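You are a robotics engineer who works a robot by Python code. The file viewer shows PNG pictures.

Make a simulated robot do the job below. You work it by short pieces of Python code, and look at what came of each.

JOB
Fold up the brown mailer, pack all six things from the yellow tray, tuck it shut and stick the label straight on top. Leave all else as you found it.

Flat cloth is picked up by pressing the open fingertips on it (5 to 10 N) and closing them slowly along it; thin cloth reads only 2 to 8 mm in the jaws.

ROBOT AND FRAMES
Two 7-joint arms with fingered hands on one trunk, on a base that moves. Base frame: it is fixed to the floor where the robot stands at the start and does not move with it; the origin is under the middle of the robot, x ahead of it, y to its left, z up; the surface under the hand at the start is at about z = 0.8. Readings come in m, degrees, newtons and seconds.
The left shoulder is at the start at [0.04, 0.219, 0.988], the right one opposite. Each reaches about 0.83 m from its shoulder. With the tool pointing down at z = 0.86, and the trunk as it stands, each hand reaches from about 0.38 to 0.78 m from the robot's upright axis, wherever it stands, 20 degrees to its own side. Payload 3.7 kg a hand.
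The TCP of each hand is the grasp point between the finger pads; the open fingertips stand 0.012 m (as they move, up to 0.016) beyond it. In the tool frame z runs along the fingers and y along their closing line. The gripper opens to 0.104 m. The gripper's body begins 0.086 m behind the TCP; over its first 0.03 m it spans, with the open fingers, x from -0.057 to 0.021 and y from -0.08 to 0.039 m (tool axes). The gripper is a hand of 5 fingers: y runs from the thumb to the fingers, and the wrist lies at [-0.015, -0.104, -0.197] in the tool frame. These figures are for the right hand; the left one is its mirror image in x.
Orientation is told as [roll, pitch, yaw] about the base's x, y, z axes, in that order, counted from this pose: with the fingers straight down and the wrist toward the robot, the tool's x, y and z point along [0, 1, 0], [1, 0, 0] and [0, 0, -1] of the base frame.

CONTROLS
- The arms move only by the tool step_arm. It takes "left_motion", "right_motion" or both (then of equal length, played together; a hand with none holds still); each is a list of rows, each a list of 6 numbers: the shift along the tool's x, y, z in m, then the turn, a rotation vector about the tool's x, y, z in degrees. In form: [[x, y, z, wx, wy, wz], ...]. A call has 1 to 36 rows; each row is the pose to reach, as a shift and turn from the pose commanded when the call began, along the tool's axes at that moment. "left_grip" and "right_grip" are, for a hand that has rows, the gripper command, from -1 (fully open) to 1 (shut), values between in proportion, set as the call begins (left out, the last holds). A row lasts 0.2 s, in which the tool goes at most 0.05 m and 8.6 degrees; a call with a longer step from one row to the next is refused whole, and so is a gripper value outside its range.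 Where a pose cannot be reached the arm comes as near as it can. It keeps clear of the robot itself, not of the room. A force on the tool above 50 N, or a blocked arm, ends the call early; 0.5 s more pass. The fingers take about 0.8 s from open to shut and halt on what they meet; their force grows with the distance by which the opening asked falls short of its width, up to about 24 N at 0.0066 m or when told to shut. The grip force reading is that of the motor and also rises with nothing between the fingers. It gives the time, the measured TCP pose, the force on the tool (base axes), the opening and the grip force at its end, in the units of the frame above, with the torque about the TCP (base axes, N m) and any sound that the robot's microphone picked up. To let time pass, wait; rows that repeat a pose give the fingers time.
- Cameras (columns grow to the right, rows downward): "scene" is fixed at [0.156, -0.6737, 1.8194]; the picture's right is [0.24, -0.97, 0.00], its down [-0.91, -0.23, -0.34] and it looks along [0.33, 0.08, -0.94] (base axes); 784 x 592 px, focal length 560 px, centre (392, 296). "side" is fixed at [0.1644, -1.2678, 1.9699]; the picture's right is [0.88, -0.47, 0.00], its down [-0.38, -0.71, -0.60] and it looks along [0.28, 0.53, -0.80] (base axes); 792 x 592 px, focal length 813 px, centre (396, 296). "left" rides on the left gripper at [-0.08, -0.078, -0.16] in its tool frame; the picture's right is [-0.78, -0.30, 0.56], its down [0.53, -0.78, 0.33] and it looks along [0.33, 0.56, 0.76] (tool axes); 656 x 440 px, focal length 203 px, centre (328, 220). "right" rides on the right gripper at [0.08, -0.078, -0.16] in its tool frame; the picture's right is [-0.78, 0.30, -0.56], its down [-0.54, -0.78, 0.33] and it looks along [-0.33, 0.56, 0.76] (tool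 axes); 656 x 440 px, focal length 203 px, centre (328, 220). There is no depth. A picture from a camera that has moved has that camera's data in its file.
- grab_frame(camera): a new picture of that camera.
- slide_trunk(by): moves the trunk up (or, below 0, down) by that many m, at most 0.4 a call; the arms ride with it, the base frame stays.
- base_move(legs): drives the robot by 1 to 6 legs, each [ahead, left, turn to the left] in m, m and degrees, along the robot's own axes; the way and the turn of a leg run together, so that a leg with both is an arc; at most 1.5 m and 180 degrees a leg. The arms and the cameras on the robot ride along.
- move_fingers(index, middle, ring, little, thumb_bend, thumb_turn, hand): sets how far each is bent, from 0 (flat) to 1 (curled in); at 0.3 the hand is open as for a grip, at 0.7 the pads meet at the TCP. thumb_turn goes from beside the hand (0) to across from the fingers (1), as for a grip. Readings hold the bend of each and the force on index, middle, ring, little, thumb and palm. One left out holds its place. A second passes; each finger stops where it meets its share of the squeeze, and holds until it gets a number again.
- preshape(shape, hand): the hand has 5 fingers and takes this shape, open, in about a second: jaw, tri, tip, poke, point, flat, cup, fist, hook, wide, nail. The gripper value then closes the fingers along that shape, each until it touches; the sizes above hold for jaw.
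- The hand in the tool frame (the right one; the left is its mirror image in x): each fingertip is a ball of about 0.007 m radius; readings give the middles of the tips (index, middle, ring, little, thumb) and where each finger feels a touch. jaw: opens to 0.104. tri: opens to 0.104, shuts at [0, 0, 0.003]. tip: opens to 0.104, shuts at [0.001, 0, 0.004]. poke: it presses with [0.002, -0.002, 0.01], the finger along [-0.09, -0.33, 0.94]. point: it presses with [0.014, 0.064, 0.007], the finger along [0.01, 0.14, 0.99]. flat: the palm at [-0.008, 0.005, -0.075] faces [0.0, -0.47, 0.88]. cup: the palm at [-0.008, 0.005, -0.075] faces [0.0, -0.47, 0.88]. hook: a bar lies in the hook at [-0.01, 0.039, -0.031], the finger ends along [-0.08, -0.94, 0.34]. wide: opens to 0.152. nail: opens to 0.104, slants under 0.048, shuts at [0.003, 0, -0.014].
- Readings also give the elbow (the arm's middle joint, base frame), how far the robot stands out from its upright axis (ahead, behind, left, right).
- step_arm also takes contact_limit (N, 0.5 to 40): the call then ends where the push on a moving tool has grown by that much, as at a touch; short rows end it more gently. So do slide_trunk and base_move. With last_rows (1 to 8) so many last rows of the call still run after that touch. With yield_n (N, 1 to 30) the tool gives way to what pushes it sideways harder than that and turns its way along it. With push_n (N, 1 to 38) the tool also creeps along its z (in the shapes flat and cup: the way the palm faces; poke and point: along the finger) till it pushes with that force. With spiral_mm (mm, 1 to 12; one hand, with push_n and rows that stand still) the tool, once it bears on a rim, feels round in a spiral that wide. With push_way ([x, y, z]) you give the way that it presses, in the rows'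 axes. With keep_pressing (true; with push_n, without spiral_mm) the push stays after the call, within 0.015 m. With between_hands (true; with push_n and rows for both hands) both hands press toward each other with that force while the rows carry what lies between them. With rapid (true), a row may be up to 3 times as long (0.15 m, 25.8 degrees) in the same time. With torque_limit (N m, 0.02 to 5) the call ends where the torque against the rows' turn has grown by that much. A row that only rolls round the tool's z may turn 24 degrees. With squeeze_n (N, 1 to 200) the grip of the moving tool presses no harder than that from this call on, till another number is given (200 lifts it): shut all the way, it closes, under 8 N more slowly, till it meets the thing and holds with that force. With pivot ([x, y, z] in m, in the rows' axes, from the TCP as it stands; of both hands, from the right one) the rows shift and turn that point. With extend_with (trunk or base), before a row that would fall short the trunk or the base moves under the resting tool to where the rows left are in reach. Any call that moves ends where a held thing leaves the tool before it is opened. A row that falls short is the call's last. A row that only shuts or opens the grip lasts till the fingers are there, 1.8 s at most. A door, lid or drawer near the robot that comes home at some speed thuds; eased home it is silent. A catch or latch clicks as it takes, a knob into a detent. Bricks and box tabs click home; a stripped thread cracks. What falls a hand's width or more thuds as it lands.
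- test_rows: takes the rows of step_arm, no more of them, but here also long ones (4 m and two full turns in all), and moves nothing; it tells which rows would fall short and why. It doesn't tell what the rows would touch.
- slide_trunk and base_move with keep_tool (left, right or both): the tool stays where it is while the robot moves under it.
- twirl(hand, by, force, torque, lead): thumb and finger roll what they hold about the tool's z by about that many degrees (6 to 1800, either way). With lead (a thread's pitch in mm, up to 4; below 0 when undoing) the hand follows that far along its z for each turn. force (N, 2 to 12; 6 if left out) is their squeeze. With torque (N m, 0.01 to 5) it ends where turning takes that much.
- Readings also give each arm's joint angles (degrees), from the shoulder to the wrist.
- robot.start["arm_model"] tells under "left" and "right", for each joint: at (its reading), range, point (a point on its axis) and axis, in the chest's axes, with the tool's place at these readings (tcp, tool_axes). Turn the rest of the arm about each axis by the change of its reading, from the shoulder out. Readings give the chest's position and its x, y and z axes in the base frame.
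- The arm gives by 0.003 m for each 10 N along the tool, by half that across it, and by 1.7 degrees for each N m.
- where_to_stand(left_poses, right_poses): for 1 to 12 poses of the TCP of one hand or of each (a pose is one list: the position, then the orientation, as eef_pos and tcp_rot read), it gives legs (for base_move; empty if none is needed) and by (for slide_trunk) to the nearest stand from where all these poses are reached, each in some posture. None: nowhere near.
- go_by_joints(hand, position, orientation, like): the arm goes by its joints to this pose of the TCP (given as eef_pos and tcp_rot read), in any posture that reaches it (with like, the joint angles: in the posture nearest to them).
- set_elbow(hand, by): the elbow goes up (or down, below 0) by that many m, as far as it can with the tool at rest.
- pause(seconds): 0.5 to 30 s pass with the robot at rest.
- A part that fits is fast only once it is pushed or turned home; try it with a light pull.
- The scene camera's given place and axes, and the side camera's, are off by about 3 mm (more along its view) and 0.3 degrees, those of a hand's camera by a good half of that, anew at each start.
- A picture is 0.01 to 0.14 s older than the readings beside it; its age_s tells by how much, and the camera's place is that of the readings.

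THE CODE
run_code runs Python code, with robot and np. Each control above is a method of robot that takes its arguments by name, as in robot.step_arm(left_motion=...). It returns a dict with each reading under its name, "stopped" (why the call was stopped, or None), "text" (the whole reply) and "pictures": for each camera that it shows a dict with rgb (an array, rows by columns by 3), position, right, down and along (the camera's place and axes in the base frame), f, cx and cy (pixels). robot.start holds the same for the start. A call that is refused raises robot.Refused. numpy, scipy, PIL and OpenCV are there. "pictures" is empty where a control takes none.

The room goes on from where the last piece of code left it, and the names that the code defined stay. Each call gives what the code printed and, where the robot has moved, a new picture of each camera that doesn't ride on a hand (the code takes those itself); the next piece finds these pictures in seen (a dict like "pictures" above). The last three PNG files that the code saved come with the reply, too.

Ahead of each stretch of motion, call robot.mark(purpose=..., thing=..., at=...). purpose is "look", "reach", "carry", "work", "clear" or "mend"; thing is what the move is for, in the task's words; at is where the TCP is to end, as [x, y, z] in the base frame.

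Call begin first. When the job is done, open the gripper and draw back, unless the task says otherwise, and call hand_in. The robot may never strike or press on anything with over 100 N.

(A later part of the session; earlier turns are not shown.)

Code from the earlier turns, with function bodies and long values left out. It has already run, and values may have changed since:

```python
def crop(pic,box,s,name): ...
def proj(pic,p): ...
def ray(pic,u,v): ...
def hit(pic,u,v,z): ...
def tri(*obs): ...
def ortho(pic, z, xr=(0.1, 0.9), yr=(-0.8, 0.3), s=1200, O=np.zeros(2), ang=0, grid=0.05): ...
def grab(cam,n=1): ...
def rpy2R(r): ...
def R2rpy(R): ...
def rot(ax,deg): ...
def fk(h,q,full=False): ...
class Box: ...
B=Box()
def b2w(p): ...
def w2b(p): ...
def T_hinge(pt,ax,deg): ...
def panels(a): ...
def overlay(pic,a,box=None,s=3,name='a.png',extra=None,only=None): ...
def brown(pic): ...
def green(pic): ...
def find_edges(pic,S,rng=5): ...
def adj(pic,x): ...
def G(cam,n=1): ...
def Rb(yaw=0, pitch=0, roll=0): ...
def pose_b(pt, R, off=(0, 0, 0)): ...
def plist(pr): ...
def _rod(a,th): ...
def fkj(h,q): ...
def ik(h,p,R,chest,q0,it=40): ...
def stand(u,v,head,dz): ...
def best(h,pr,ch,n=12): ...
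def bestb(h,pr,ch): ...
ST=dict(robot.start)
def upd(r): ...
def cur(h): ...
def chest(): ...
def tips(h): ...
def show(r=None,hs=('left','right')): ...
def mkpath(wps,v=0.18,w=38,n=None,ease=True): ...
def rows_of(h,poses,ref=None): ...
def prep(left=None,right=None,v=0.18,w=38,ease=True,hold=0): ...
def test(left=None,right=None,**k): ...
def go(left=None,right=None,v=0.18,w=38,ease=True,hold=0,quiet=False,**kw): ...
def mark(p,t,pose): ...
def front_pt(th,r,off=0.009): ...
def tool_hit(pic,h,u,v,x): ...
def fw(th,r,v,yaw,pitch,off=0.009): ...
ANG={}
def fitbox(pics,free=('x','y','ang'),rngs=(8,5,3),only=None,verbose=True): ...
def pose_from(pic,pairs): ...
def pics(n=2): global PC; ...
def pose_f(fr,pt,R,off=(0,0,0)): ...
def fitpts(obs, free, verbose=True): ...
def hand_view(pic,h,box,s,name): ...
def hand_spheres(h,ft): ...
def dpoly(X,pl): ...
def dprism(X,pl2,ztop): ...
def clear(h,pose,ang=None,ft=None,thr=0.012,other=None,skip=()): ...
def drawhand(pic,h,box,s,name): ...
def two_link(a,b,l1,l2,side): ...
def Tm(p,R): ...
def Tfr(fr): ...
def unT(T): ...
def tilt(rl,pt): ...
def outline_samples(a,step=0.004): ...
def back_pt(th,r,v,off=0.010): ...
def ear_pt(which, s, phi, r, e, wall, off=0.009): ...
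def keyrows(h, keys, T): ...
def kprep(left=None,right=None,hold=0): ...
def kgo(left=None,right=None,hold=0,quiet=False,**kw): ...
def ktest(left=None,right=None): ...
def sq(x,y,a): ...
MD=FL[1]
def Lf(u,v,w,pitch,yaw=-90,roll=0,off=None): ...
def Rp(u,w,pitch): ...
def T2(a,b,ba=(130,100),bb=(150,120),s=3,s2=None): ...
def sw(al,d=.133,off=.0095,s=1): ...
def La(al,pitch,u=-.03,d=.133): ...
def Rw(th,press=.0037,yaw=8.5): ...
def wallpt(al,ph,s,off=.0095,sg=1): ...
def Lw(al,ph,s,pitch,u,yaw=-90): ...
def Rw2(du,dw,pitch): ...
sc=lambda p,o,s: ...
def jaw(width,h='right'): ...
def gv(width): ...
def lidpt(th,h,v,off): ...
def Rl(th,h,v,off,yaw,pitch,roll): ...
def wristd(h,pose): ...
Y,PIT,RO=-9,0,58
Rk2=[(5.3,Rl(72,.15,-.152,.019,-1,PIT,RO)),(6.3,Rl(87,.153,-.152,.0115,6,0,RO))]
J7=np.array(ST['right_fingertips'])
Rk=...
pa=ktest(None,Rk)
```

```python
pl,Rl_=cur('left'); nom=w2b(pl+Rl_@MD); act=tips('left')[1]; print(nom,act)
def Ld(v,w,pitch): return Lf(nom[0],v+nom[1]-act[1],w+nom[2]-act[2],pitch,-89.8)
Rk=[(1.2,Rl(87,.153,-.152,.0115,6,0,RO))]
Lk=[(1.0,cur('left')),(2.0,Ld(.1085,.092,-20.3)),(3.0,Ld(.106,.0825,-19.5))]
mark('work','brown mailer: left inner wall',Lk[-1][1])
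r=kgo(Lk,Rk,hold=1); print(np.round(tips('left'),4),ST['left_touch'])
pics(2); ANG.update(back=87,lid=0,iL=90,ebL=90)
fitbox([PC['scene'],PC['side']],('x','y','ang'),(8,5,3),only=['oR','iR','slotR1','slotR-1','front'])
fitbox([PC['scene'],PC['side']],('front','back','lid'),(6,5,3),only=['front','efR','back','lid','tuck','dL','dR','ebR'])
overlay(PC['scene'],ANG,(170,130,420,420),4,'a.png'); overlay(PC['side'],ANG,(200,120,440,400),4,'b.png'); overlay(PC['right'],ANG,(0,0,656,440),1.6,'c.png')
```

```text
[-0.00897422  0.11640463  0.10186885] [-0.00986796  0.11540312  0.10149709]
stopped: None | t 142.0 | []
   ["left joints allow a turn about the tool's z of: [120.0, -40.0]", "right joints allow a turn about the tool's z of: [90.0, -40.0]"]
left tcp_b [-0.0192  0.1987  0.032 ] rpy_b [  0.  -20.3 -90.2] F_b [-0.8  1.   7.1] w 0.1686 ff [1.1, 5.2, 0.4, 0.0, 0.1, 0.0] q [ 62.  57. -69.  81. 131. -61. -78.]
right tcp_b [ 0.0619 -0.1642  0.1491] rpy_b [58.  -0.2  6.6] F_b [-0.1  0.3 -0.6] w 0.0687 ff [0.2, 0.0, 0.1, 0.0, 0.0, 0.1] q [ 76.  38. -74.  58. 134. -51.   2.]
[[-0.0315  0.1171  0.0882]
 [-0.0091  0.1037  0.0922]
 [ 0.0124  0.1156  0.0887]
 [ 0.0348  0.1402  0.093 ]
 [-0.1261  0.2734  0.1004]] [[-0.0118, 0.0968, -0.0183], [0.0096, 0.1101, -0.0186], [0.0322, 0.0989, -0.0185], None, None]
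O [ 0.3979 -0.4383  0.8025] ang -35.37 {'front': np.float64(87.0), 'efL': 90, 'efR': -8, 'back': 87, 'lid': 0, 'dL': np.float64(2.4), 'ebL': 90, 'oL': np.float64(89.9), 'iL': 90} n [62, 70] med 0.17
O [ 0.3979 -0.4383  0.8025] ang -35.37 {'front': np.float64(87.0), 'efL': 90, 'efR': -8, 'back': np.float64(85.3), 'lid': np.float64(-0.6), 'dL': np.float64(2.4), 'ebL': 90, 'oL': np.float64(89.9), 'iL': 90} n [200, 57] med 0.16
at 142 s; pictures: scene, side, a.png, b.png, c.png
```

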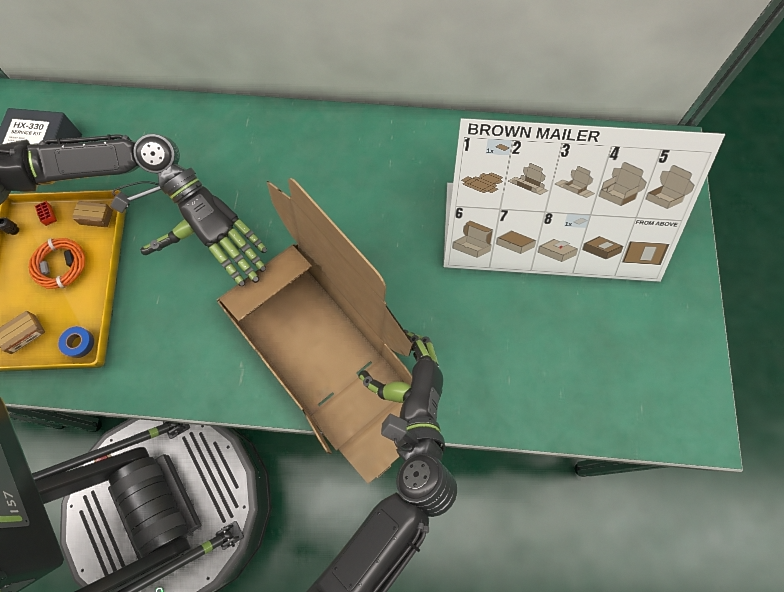

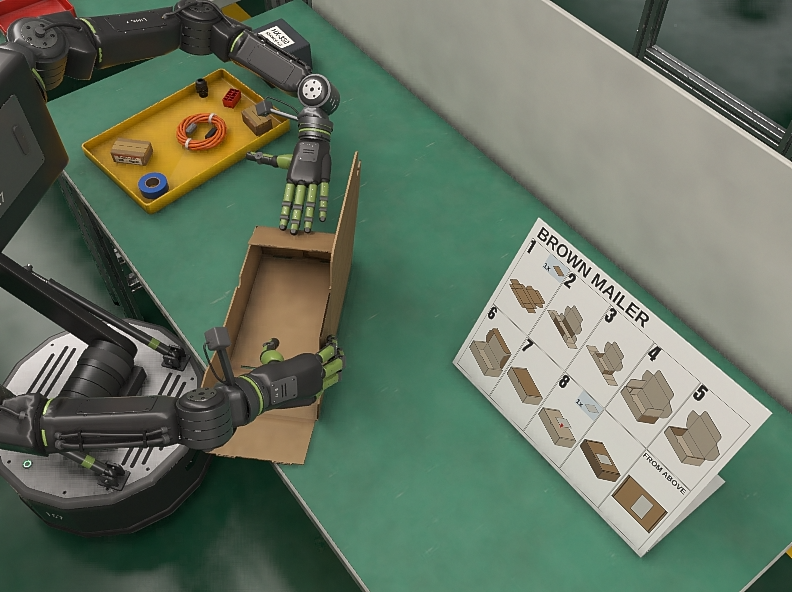

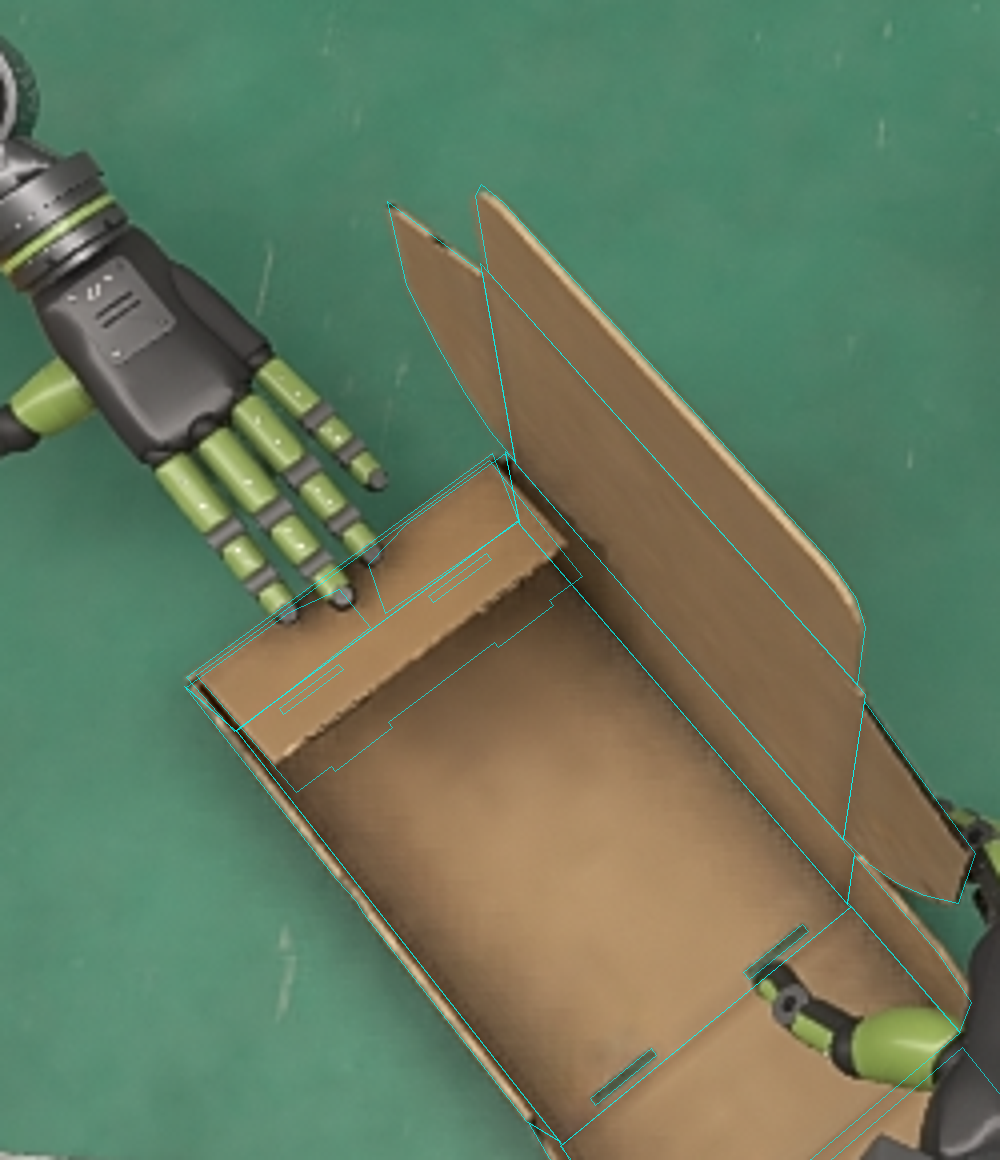

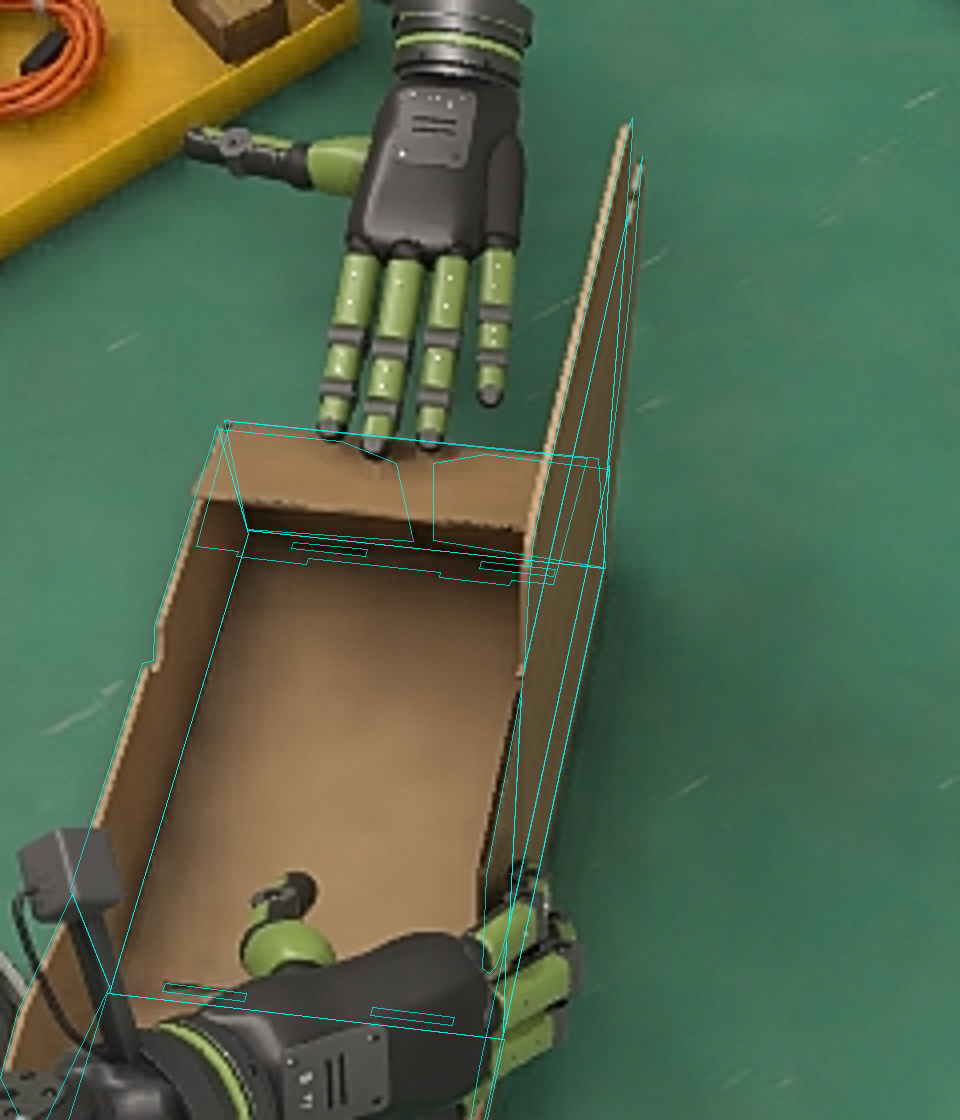

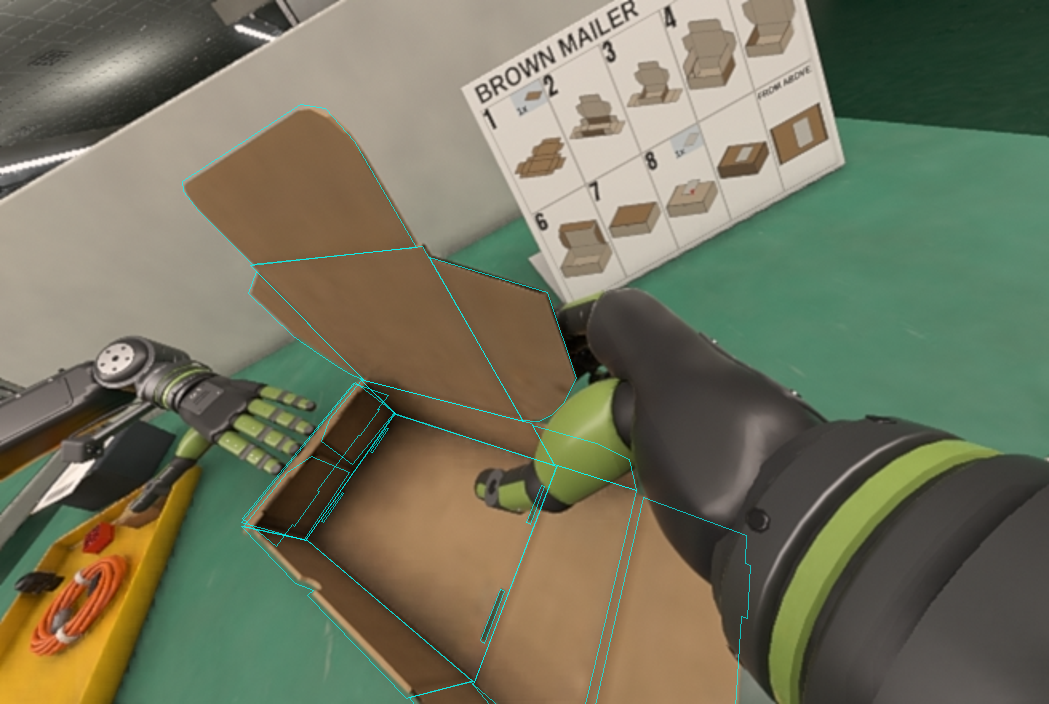

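```python
fitpts([(PC['scene'],'iL',11,sc((275,762),(170,130),4)),(PC['scene'],'iL',2,sc((567,546),(170,130),4)),(PC['side'],'iL',11,sc((194,495),(200,120),4))],('oL','iL'))
print(np.round(tips('left'),4))
def inpt(ph,s,off=.0095,sg=1,H=(.1225,.0775)):
    c=np.radians(ph); return sg*(H[0]-s*np.sin(c)+off*np.cos(c)),H[1]+s*np.cos(c)+off*np.sin(c)
def Ri(ph,s,roll,u=.039,off=.0095): v,w=inpt(ph,s,off); return pose_b([u,v,w],Rb(0,0,roll),J7[0])
ix=tips('right')[0]; print(ix)
def Rx(p,yaw,roll): return pose_b(p,Rb(yaw,0,roll),J7[0])
Rk=[(0.8,cur('right')),(1.6,Rx(ix+[.014,-.03,0],5,56)),(2.0,Rx(ix+[.008,-.052,0],4,54)),(2.6,Rx([.04,-.185,.15],2,44)),(3.6,Rx([.03,-.02,.135],0,24)),(4.4,Ri(88,.046,15,off=.03))]
Rk2=[(5.0,Ri(95,.046,15)),(5.6,Ri(120,.046,19)),(6.2,Ri(145,.046,26)),(6.8,Ri(168,.046,32)),(7.2,Ri(180,.046,33))]
pa=ktest(None,Rk+Rk2)
for i,q in enumerate(pa['right']):
    t=(i+1)*.2; ph=np.interp(t,[4.8,5.0,5.6,6.2,6.8,7.2],[88,95,120,145,168,180])
    if t>.9: print(round(t,1),np.round(w2b(q[0]),3),clear('right',q,{**ANG,'back':83,'iL':ph},ft=J7,other=(cur('left'),None),thr=.01))
```

```text
{'oL': 89.0, 'iL': 70.8} [-0.6  0.5 -0.3 -0.6 -0.6  0.5]
[[-0.0323  0.1202  0.0882]
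 [-0.0098  0.1072  0.0922]
 [ 0.0116  0.1193  0.0887]
 [ 0.0336  0.1443  0.093 ]
 [-0.1291  0.2752  0.1004]]
[ 0.10610334 -0.14761347  0.15241837]
36 rows: every row is in reach
right fingertips at the last pose, as now bent (base frame): [[0.497, -0.369, 0.834], [0.488, -0.381, 0.825], [0.48, -0.394, 0.818], [0.469, -0.409, 0.822], [0.425, -0.324, 0.831]]
1.0 [ 0.067 -0.163  0.149] dR:{'indextip': -5, 'middletip': -2, 'index': -1}
1.2 [ 0.071 -0.17   0.149] dR:{'indextip': 0, 'middletip': 2, 'index': 3}
1.4 [ 0.075 -0.18   0.149] dR:{'indextip': 4, 'middletip': 6, 'index': 7}
1.6 [ 0.078 -0.188  0.149] dR:{'indextip': 8}
1.8 [ 0.078 -0.199  0.15 ] dR:{'indextip': 8}
2.0 [ 0.072 -0.21   0.15 ] dR:{'indextip': 10}
2.2 [ 0.052 -0.212  0.15 ] 
2.4 [ 0.021 -0.207  0.149] 
2.6 [-0.002 -0.194  0.149] 
2.8 [-0.012 -0.169  0.147] 
3.0 [-0.015 -0.136  0.145] 
3.2 [-0.016 -0.097  0.143] 
3.4 [-0.014 -0.06   0.14 ] 
3.6 [-0.012 -0.027  0.136] 
3.8 [-0.011  0.004  0.132] 
4.0 [-0.008  0.035  0.126] 
4.2 [-0.005  0.06   0.119] 
4.4 [-0.003  0.07   0.111] 
4.6 [-0.003  0.07   0.103] iL:{'ringtip': 4, 'middletip': 4, 'thumbtip': 7}
4.8 [-0.003  0.069  0.094] iL:{'middletip': -6, 'thumbtip': -3, 'ringtip': -1}
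5.0 [-0.003  0.069  0.085] iL:{'middletip': -6, 'thumbtip': -4, 'indextip': -4}
5.2 [-0.004  0.069  0.078] iL:{'indextip': -3, 'middletip': -3, 'thumbtip': -3}
5.4 [-0.003  0.07   0.071] iL:{'indextip': -3, 'thumbtip': -2, 'middletip': 0}
5.6 [-0.003  0.071  0.065] iL:{'indextip': -2, 'thumbtip': 0, 'middletip': 3}
5.8 [-0.003  0.073  0.058] iL:{'indextip': -1, 'thumbtip': 2, 'middletip': 5}
6.0 [-0.004  0.077  0.052] iL:{'indextip': -1, 'thumbtip': 2, 'middletip': 7}
6.2 [-0.004  0.081  0.046] iL:{'indextip': 0, 'thumbtip': 3, 'middletip': 9}
6.4 [-0.004  0.086  0.042] iL:{'indextip': 0, 'thumbtip': 4}
6.6 [-0.004  0.091  0.038] iL:{'indextip': 0, 'thumbtip': 4, 'index': 9} other:{'thumb': 24}
6.8 [-0.004  0.096  0.035] iL:{'indextip': 1, 'thumbtip': 5, 'index': 9} other:{'thumb': 20}
7.0 [-0.004  0.102  0.033] base:{'ringtip': 9} ebL:{'indextip': 8} iL:{'indextip': -1, 'thumbtip': 4, 'index': 7} other:{'thumb': 16}
7.2 [-0.004  0.105  0.032] base:{'ringtip': 7} efL:{'thumbtip': 9} ebL:{'indextip': 4} oL:{'indextip': 7} iL:{'indextip': 1, 'thumbtip': 6, 'index': 7} other:{'thumb': 13}
at 142 s; pictures: scene, side
```

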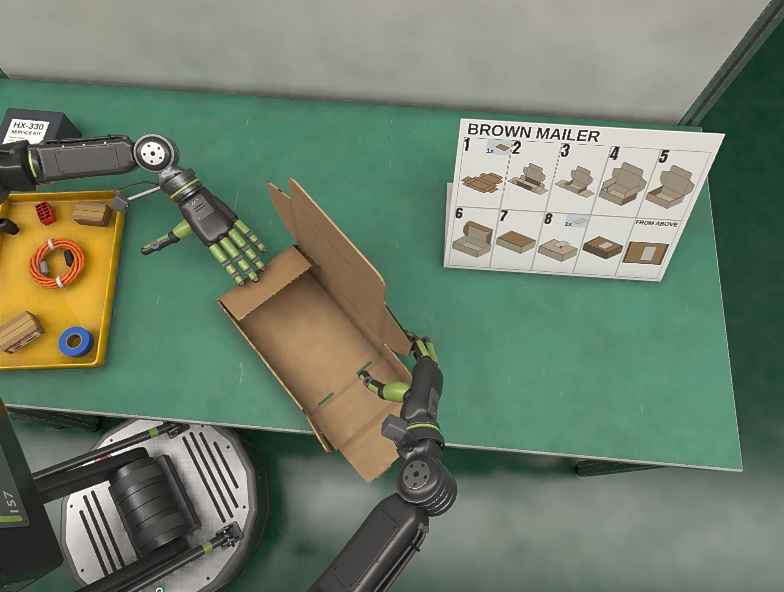

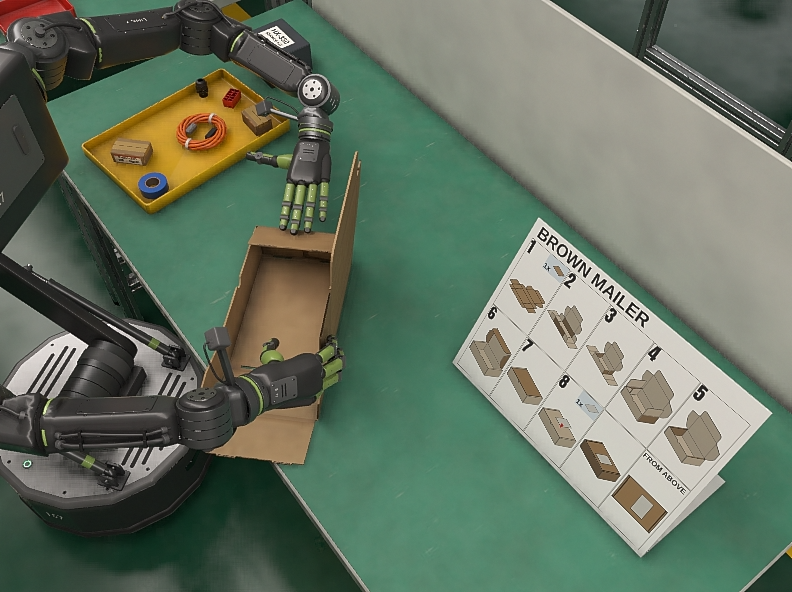

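```python
pl,Rl_=cur('left'); nom=w2b(pl+Rl_@MD)
Lk=[(0.8,Lf(nom[0],nom[1]-.0005,nom[2]-.008,-17.5,-89.4))]
mark('reach','brown mailer: left inner wall',Rk[-1][1])
r=kgo(Lk,Rk); print(np.round(tips('left'),4),ST['left_touch'],np.round(tips('right'),4))
pics(2); ANG.update(back=82,lid=-1,iL=85)
fitbox([PC['scene'],PC['side']],('x','y','ang'),(8,5,3),only=['oR','iR','slotR1','slotR-1','front'])
fitbox([PC['scene'],PC['side']],('front','back','lid'),(8,5,3),only=['front','efR','back','lid','tuck','dL','dR','ebR'])
overlay(PC['scene'],ANG,(170,130,420,420),4,'a.png'); overlay(PC['side'],ANG,(200,120,440,400),4,'b.png'); overlay(PC['right'],ANG,(0,0,656,440),1.6,'c.png')
```

```text
stopped: None | t 147.0 | []
   ["left joints allow a turn about the tool's z of: [120.0, -40.0]", "right joints allow a turn about the tool's z of: [90.0, -120.0]"]
left tcp_b [-0.0216  0.2031  0.0275] rpy_b [ -0.2 -17.6 -89.3] F_b [0.5 1.5 8.1] w 0.1683 ff [4.3, 2.1, 2.0, 0.1, 0.0, 0.0] q [ 63.  57. -71.  82. 129. -61. -76.]
right tcp_b [-0.0034  0.0726  0.1114] rpy_b [15.   0.1 -0.2] F_b [0.5 0.5 0.1] w 0.0704 ff [0.0, 0.0, 0.0, 0.0, 0.1, 0.1] q [  99.   11. -103.   89.   64.  -56.   87.]
[[-0.0323  0.119   0.0808]
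 [-0.01    0.1056  0.0831]
 [ 0.0122  0.116   0.0821]
 [ 0.0334  0.1426  0.0855]
 [-0.1293  0.273   0.0996]] [[-0.0114, 0.096, -0.021], [0.0096, 0.1089, -0.0177], [0.0315, 0.0982, -0.0195], None, None] [[ 0.0392  0.0796  0.109 ]
 [ 0.0385  0.0624  0.1055]
 [ 0.0398  0.045   0.1041]
 [ 0.0392  0.029   0.1129]
 [-0.0457  0.0736  0.1086]]
O [ 0.3946 -0.437   0.8025] ang -34.52 {'front': np.float64(87.0), 'efL': 90, 'efR': -8, 'back': 82, 'lid': -1, 'dL': np.float64(2.4), 'ebL': 90, 'oL': np.float64(89.0), 'iL': 85} n [59, 64] med 0.32
O [ 0.3946 -0.437   0.8025] ang -34.52 {'front': np.float64(86.3), 'efL': 90, 'efR': -8, 'back': np.float64(81.4), 'lid': np.float64(3.3), 'dL': np.float64(2.4), 'ebL': 90, 'oL': np.float64(89.0), 'iL': 85} n [109, 45] med 0.3
at 147 s; pictures: scene, side, a.png, b.png, c.png
```

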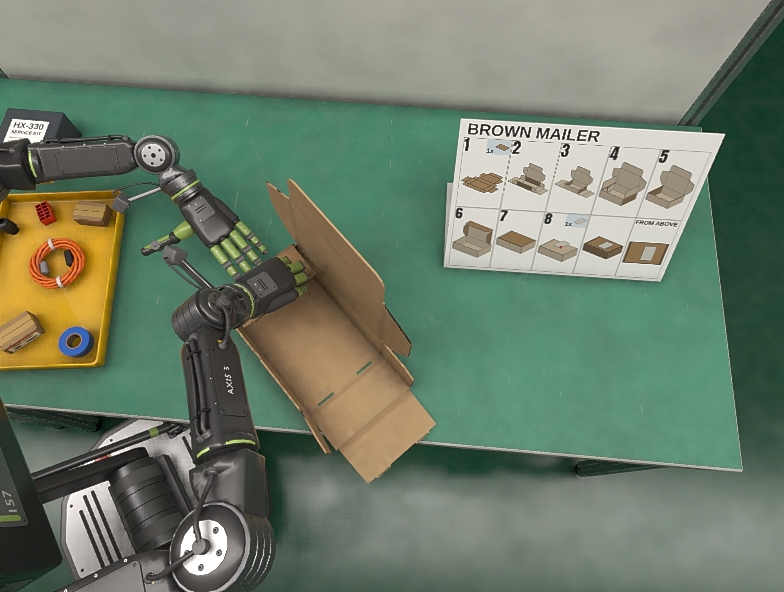

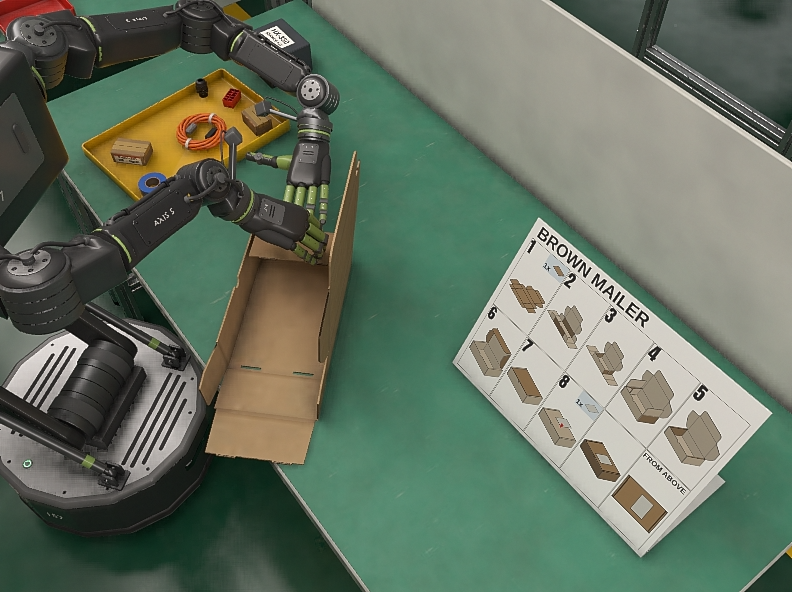

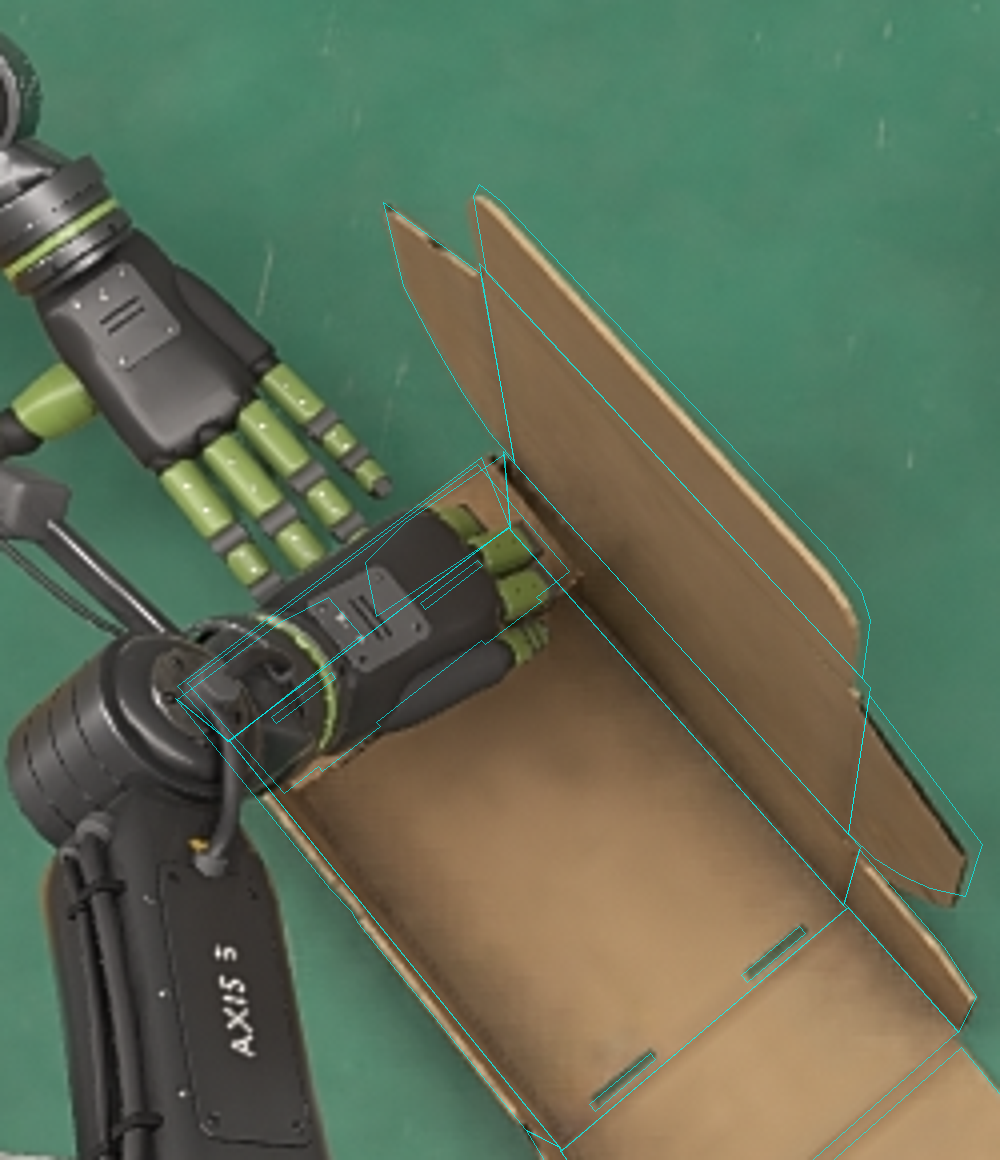

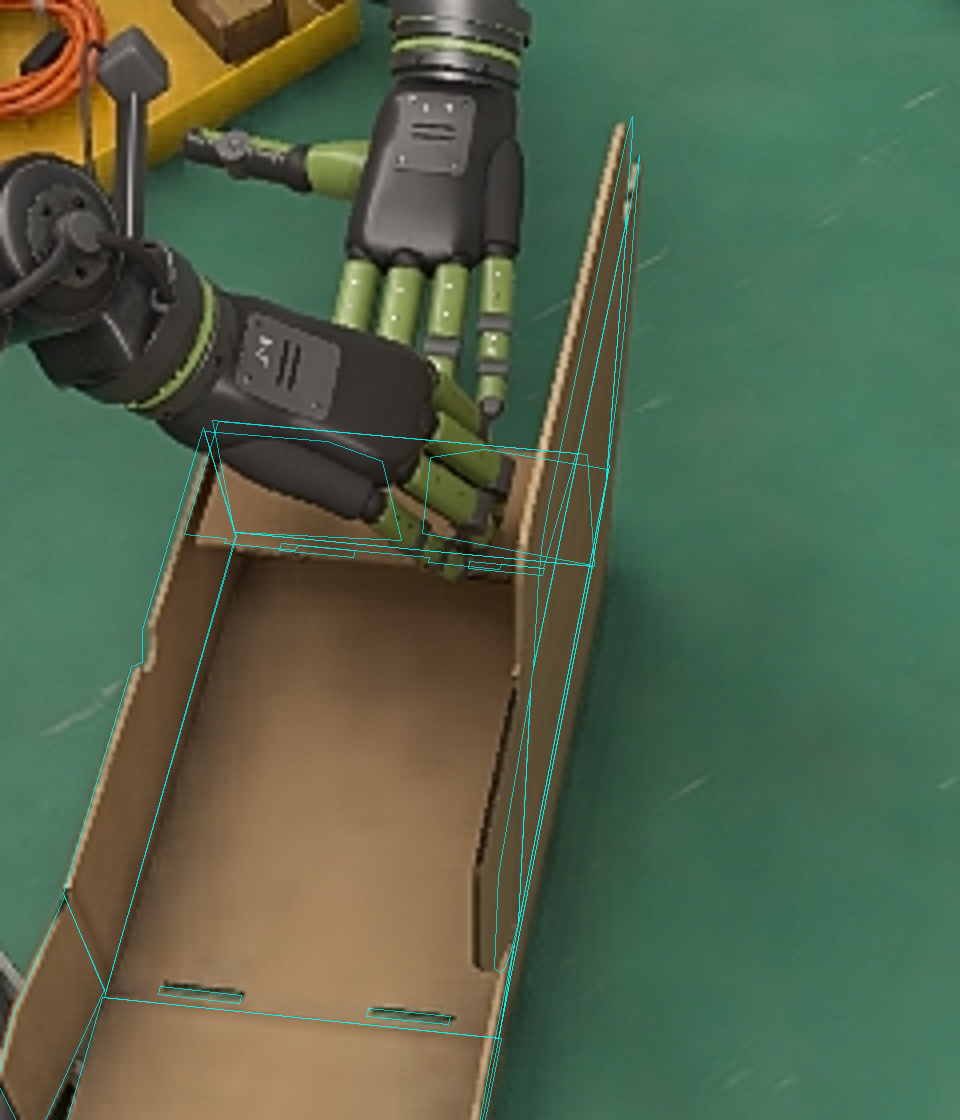

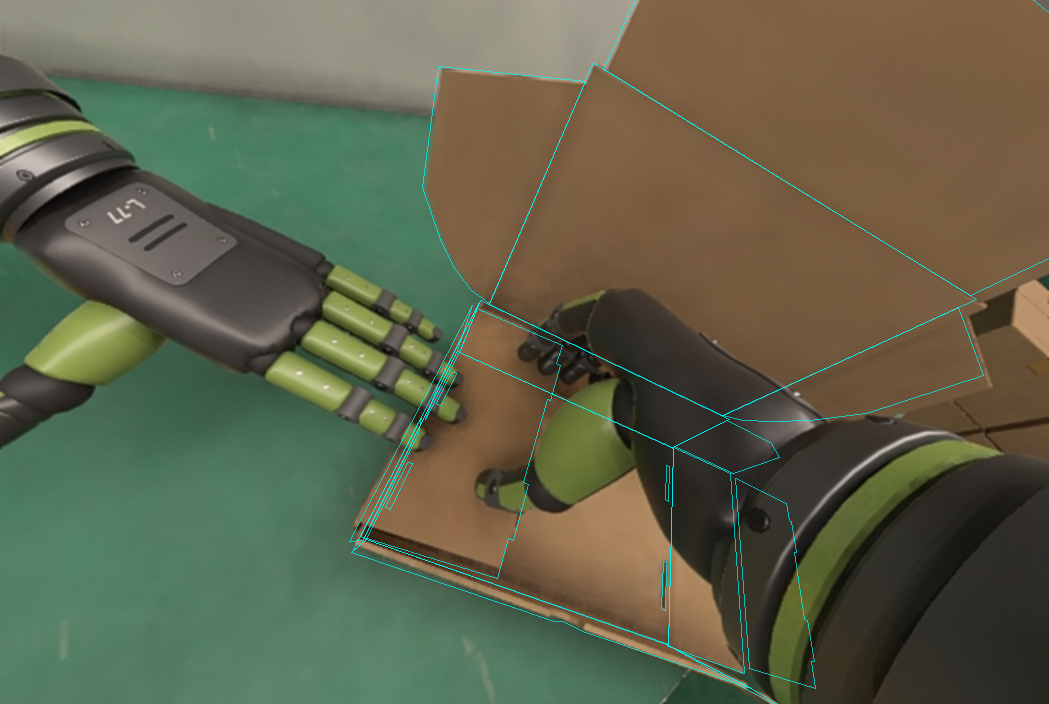

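```python
B.O=np.array([0.3979,-0.4383,0.8025]); B.ang=-35.37; ANG.update(back=85,lid=0,front=87,iL=92)
Rk=[(0.6,Ri(95,.046,15)),(1.2,Ri(120,.046,19)),(2.0,Ri(150,.046,27))]
mark('work','brown mailer: left inner wall',Ri(180,.046,33))
r=kgo(None,Rk,quiet=True); show(r); print(np.round(tips('left')[:3],4),np.round(tips('right'),4))
if not r['stopped']:
    r=go(right=[Ri(168,.046,32),Ri(180,.046,33),Ri(180,.046,33,off=.003)],v=.02,w=15,ease=False,hold=1,contact_limit=7,quiet=True); show(r); print(np.round(tips('left')[:3],4),np.round(tips('right'),4))
pics(2); ANG.update(iL=180)
overlay(PC['scene'],None,(170,180,370,380),5,'a.png'); overlay(PC['side'],None,(220,160,400,340),5,'b.png'); overlay(PC['right'],None,(150,100,500,400),3,'c.png')
```

```text
stopped: None | t 149.5 | []
   ["right joints allow a turn about the tool's z of: [100.0, -110.0]"]
left tcp_b [-0.0217  0.2032  0.0264] rpy_b [ -0.4 -16.8 -89.1] F_b [ 0.  -1.4  6.2] w 0.1686 ff [4.0, 0.0, 0.9, 0.1, 0.0, 0.0] q [ 63.  57. -71.  82. 128. -61. -75.]
right tcp_b [-0.0007  0.0812  0.0445] rpy_b [26.9 -0.3 -0.2] F_b [-0.4 -2.4  3.1] w 0.0697 ff [3.2, 0.1, 0.1, 0.0, 0.0, 0.0] q [  88.   15. -103.   89.   51.  -44.   96.]
[[-0.0321  0.1183  0.0786]
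 [-0.0103  0.1074  0.0766]
 [ 0.0123  0.1163  0.0788]] [[ 0.0418  0.0885  0.0439]
 [ 0.0419  0.0739  0.036 ]
 [ 0.0425  0.0557  0.032 ]
 [ 0.0419  0.0382  0.0374]
 [-0.043   0.0828  0.0416]]
stopped: None | t 152.0 | []
   ["right joints allow a turn about the tool's z of: [100.0, -100.0]"]
left tcp_b [-0.0227  0.205   0.0236] rpy_b [ -0.4 -16.5 -89. ] F_b [0.1 1.2 3.3] w 0.1684 ff [2.6, 0.0, 0.0, 0.1, 0.1, 0.1] q [ 63.  57. -71.  82. 128. -61. -75.]
right tcp_b [-0.0045  0.1126  0.0292] rpy_b [33.3  0.2  0.7] F_b [ 0.5 -1.7  1.3] w 0.0709 ff [0.0, 0.0, 0.0, 0.0, 2.2, 0.0] q [  82.   13. -101.   87.   46.  -39.   99.]
[[-0.0328  0.12    0.0718]
 [-0.0111  0.109   0.0733]
 [ 0.0106  0.1201  0.0739]] [[ 0.0363  0.1207  0.0294]
 [ 0.0381  0.107   0.0196]
 [ 0.039   0.0894  0.0136]
 [ 0.0386  0.0714  0.017 ]
 [-0.0468  0.1138  0.0269]]
at 152 s; pictures: scene, side, a.png, b.png, c.png
```

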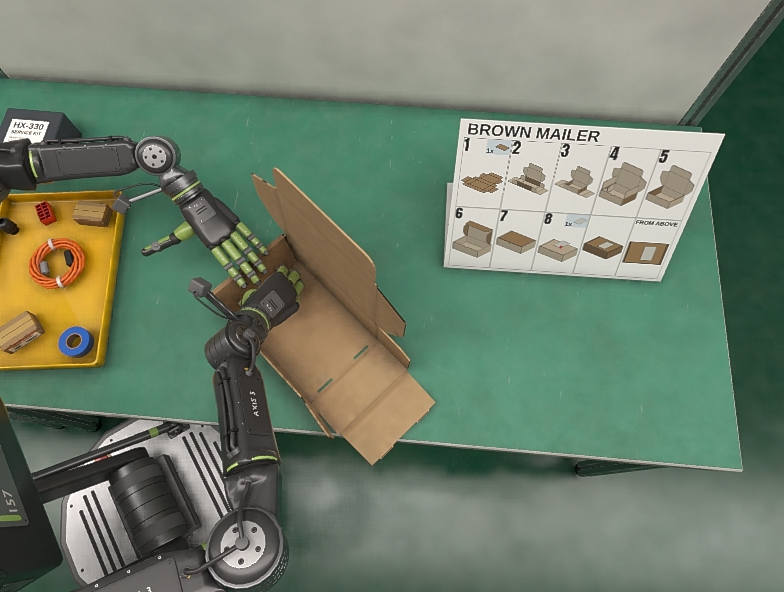

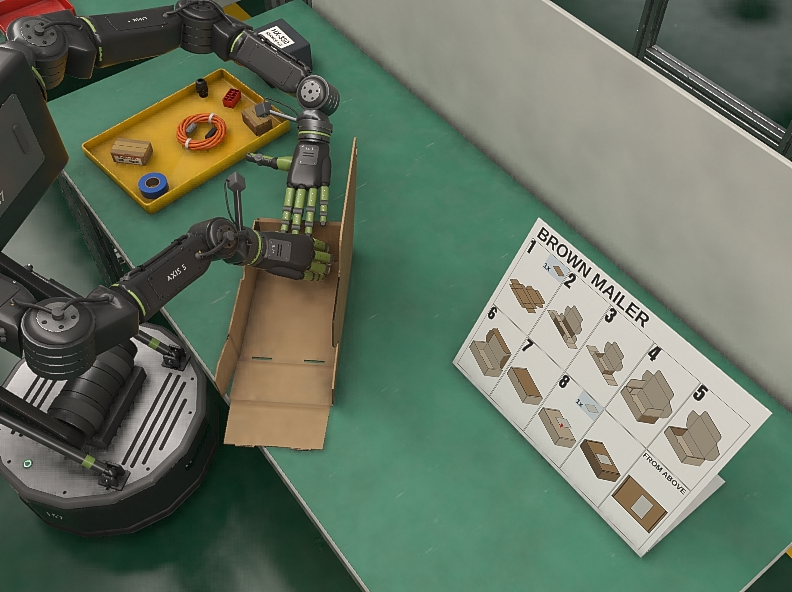

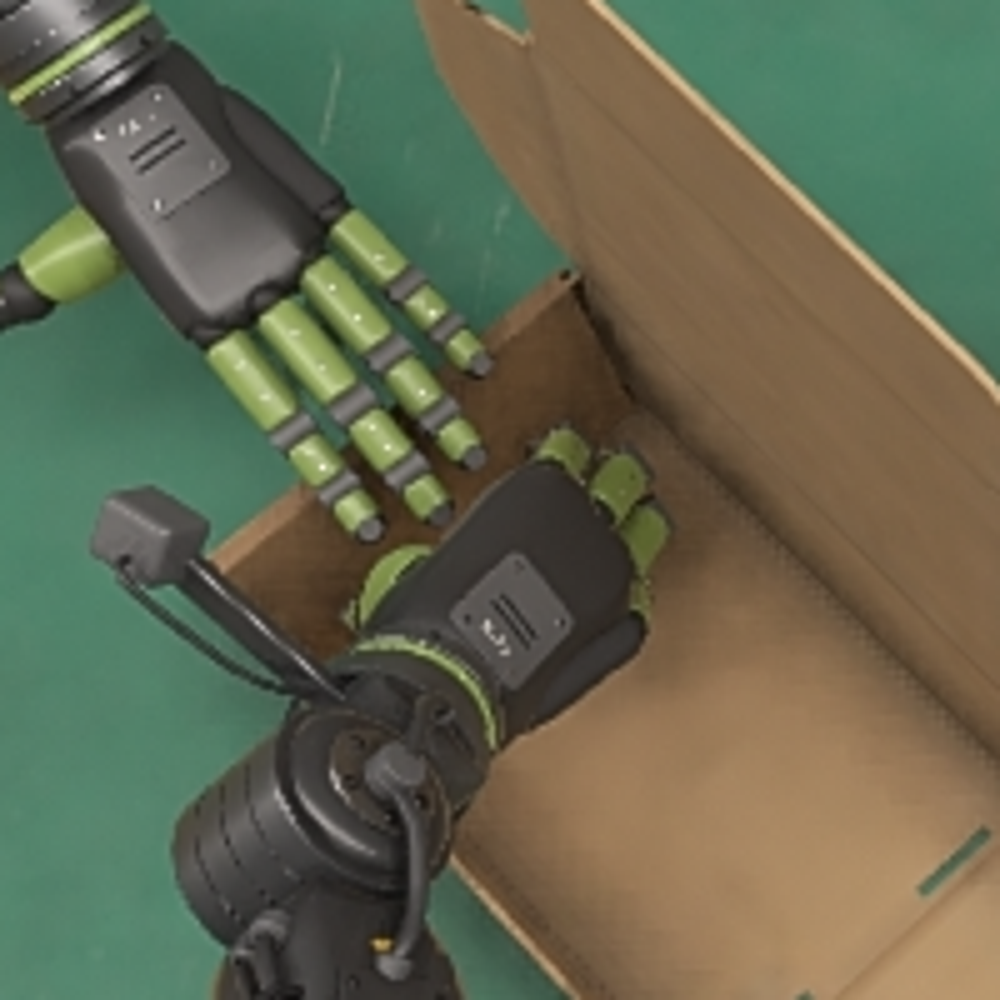

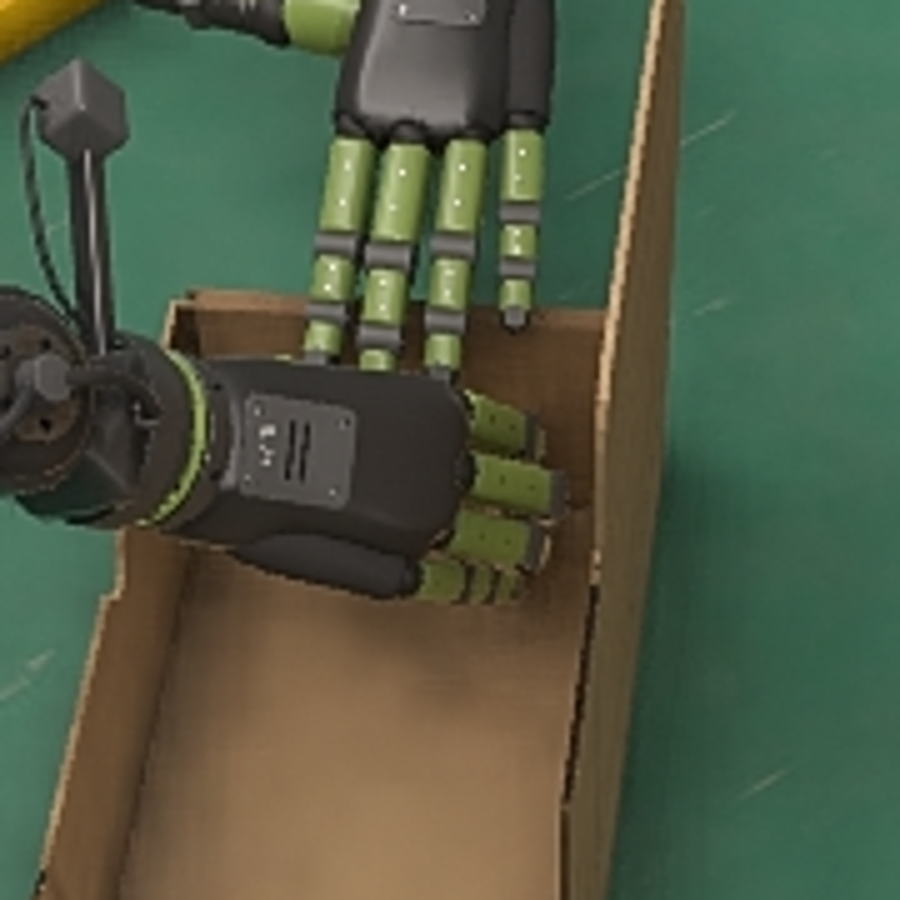

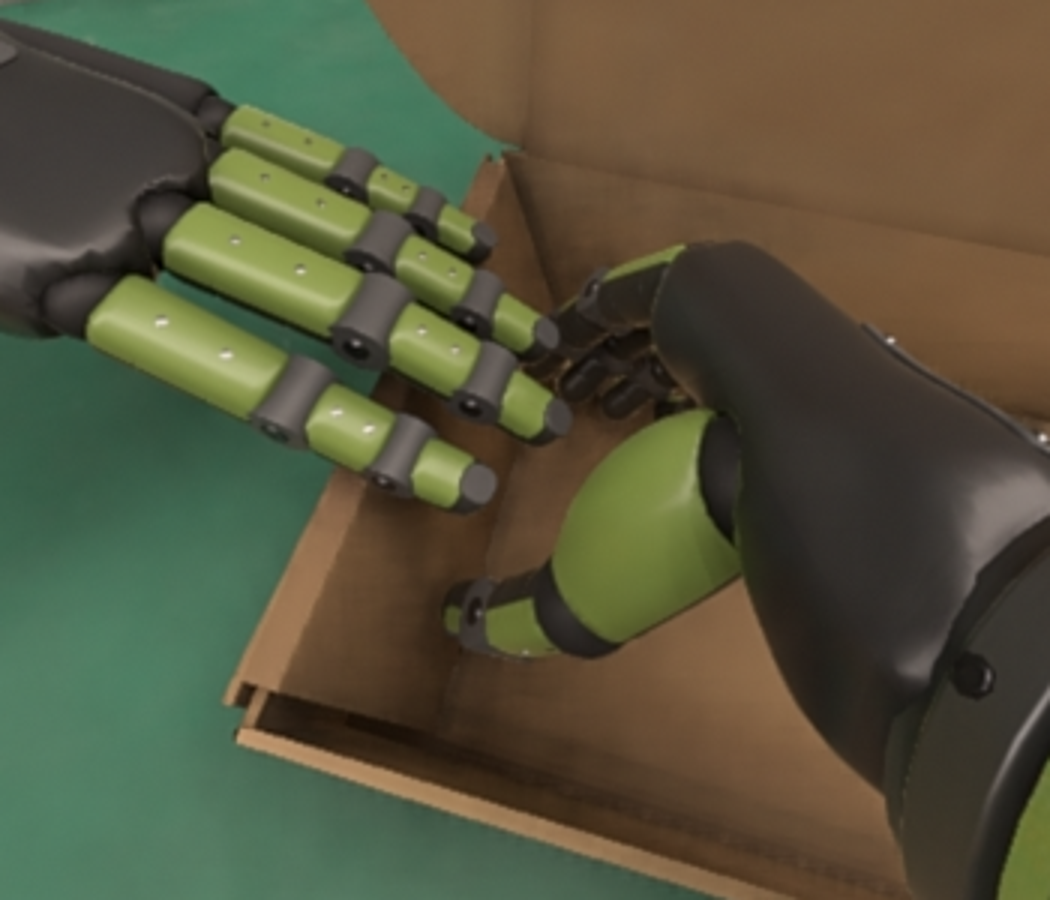

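```python
print(r['text'][-600:])
crop(PC['scene'],(290,330,450,480),6,'a.png'); crop(PC['side'],(200,320,360,470),6,'b.png'); crop(PC['left'],(150,50,450,300),3.5,'c.png')
```

```text
, [-0.0103, 0.0426, 0.0046], [-0.0283, 0.0433, -0.0001], [-0.0415, 0.0427, -0.0128], [0.0001, -0.0423, 0.003]]
right_touch: [-, -, -, -, [0.0037, -0.048, 0.0111]]
right_joint angles: [82.1, 13.0, -100.9, 86.7, 46.2, -39.1, 98.8]
right_elbow: [0.0508, -0.515, 1.0599]
right joints allow a turn about the tool's z of: [100.0, -100.0]
trunk travel left (down, up): [-0.341, 0.131]
robot x, y, heading: [-0.0162, -0.0754, -43.5]
stands out: [0.603, 0.377, 0.544, 0.336]
chest position: [-0.0126, -0.0776, 1.1044]
chest axes: [[0.7229, -0.6909, -0.0021], [0.6909, 0.7229, -0.0012], [0.0023, -0.0006, 1.0]]
at 152 s; pictures: a.png, b.png, c.png
```

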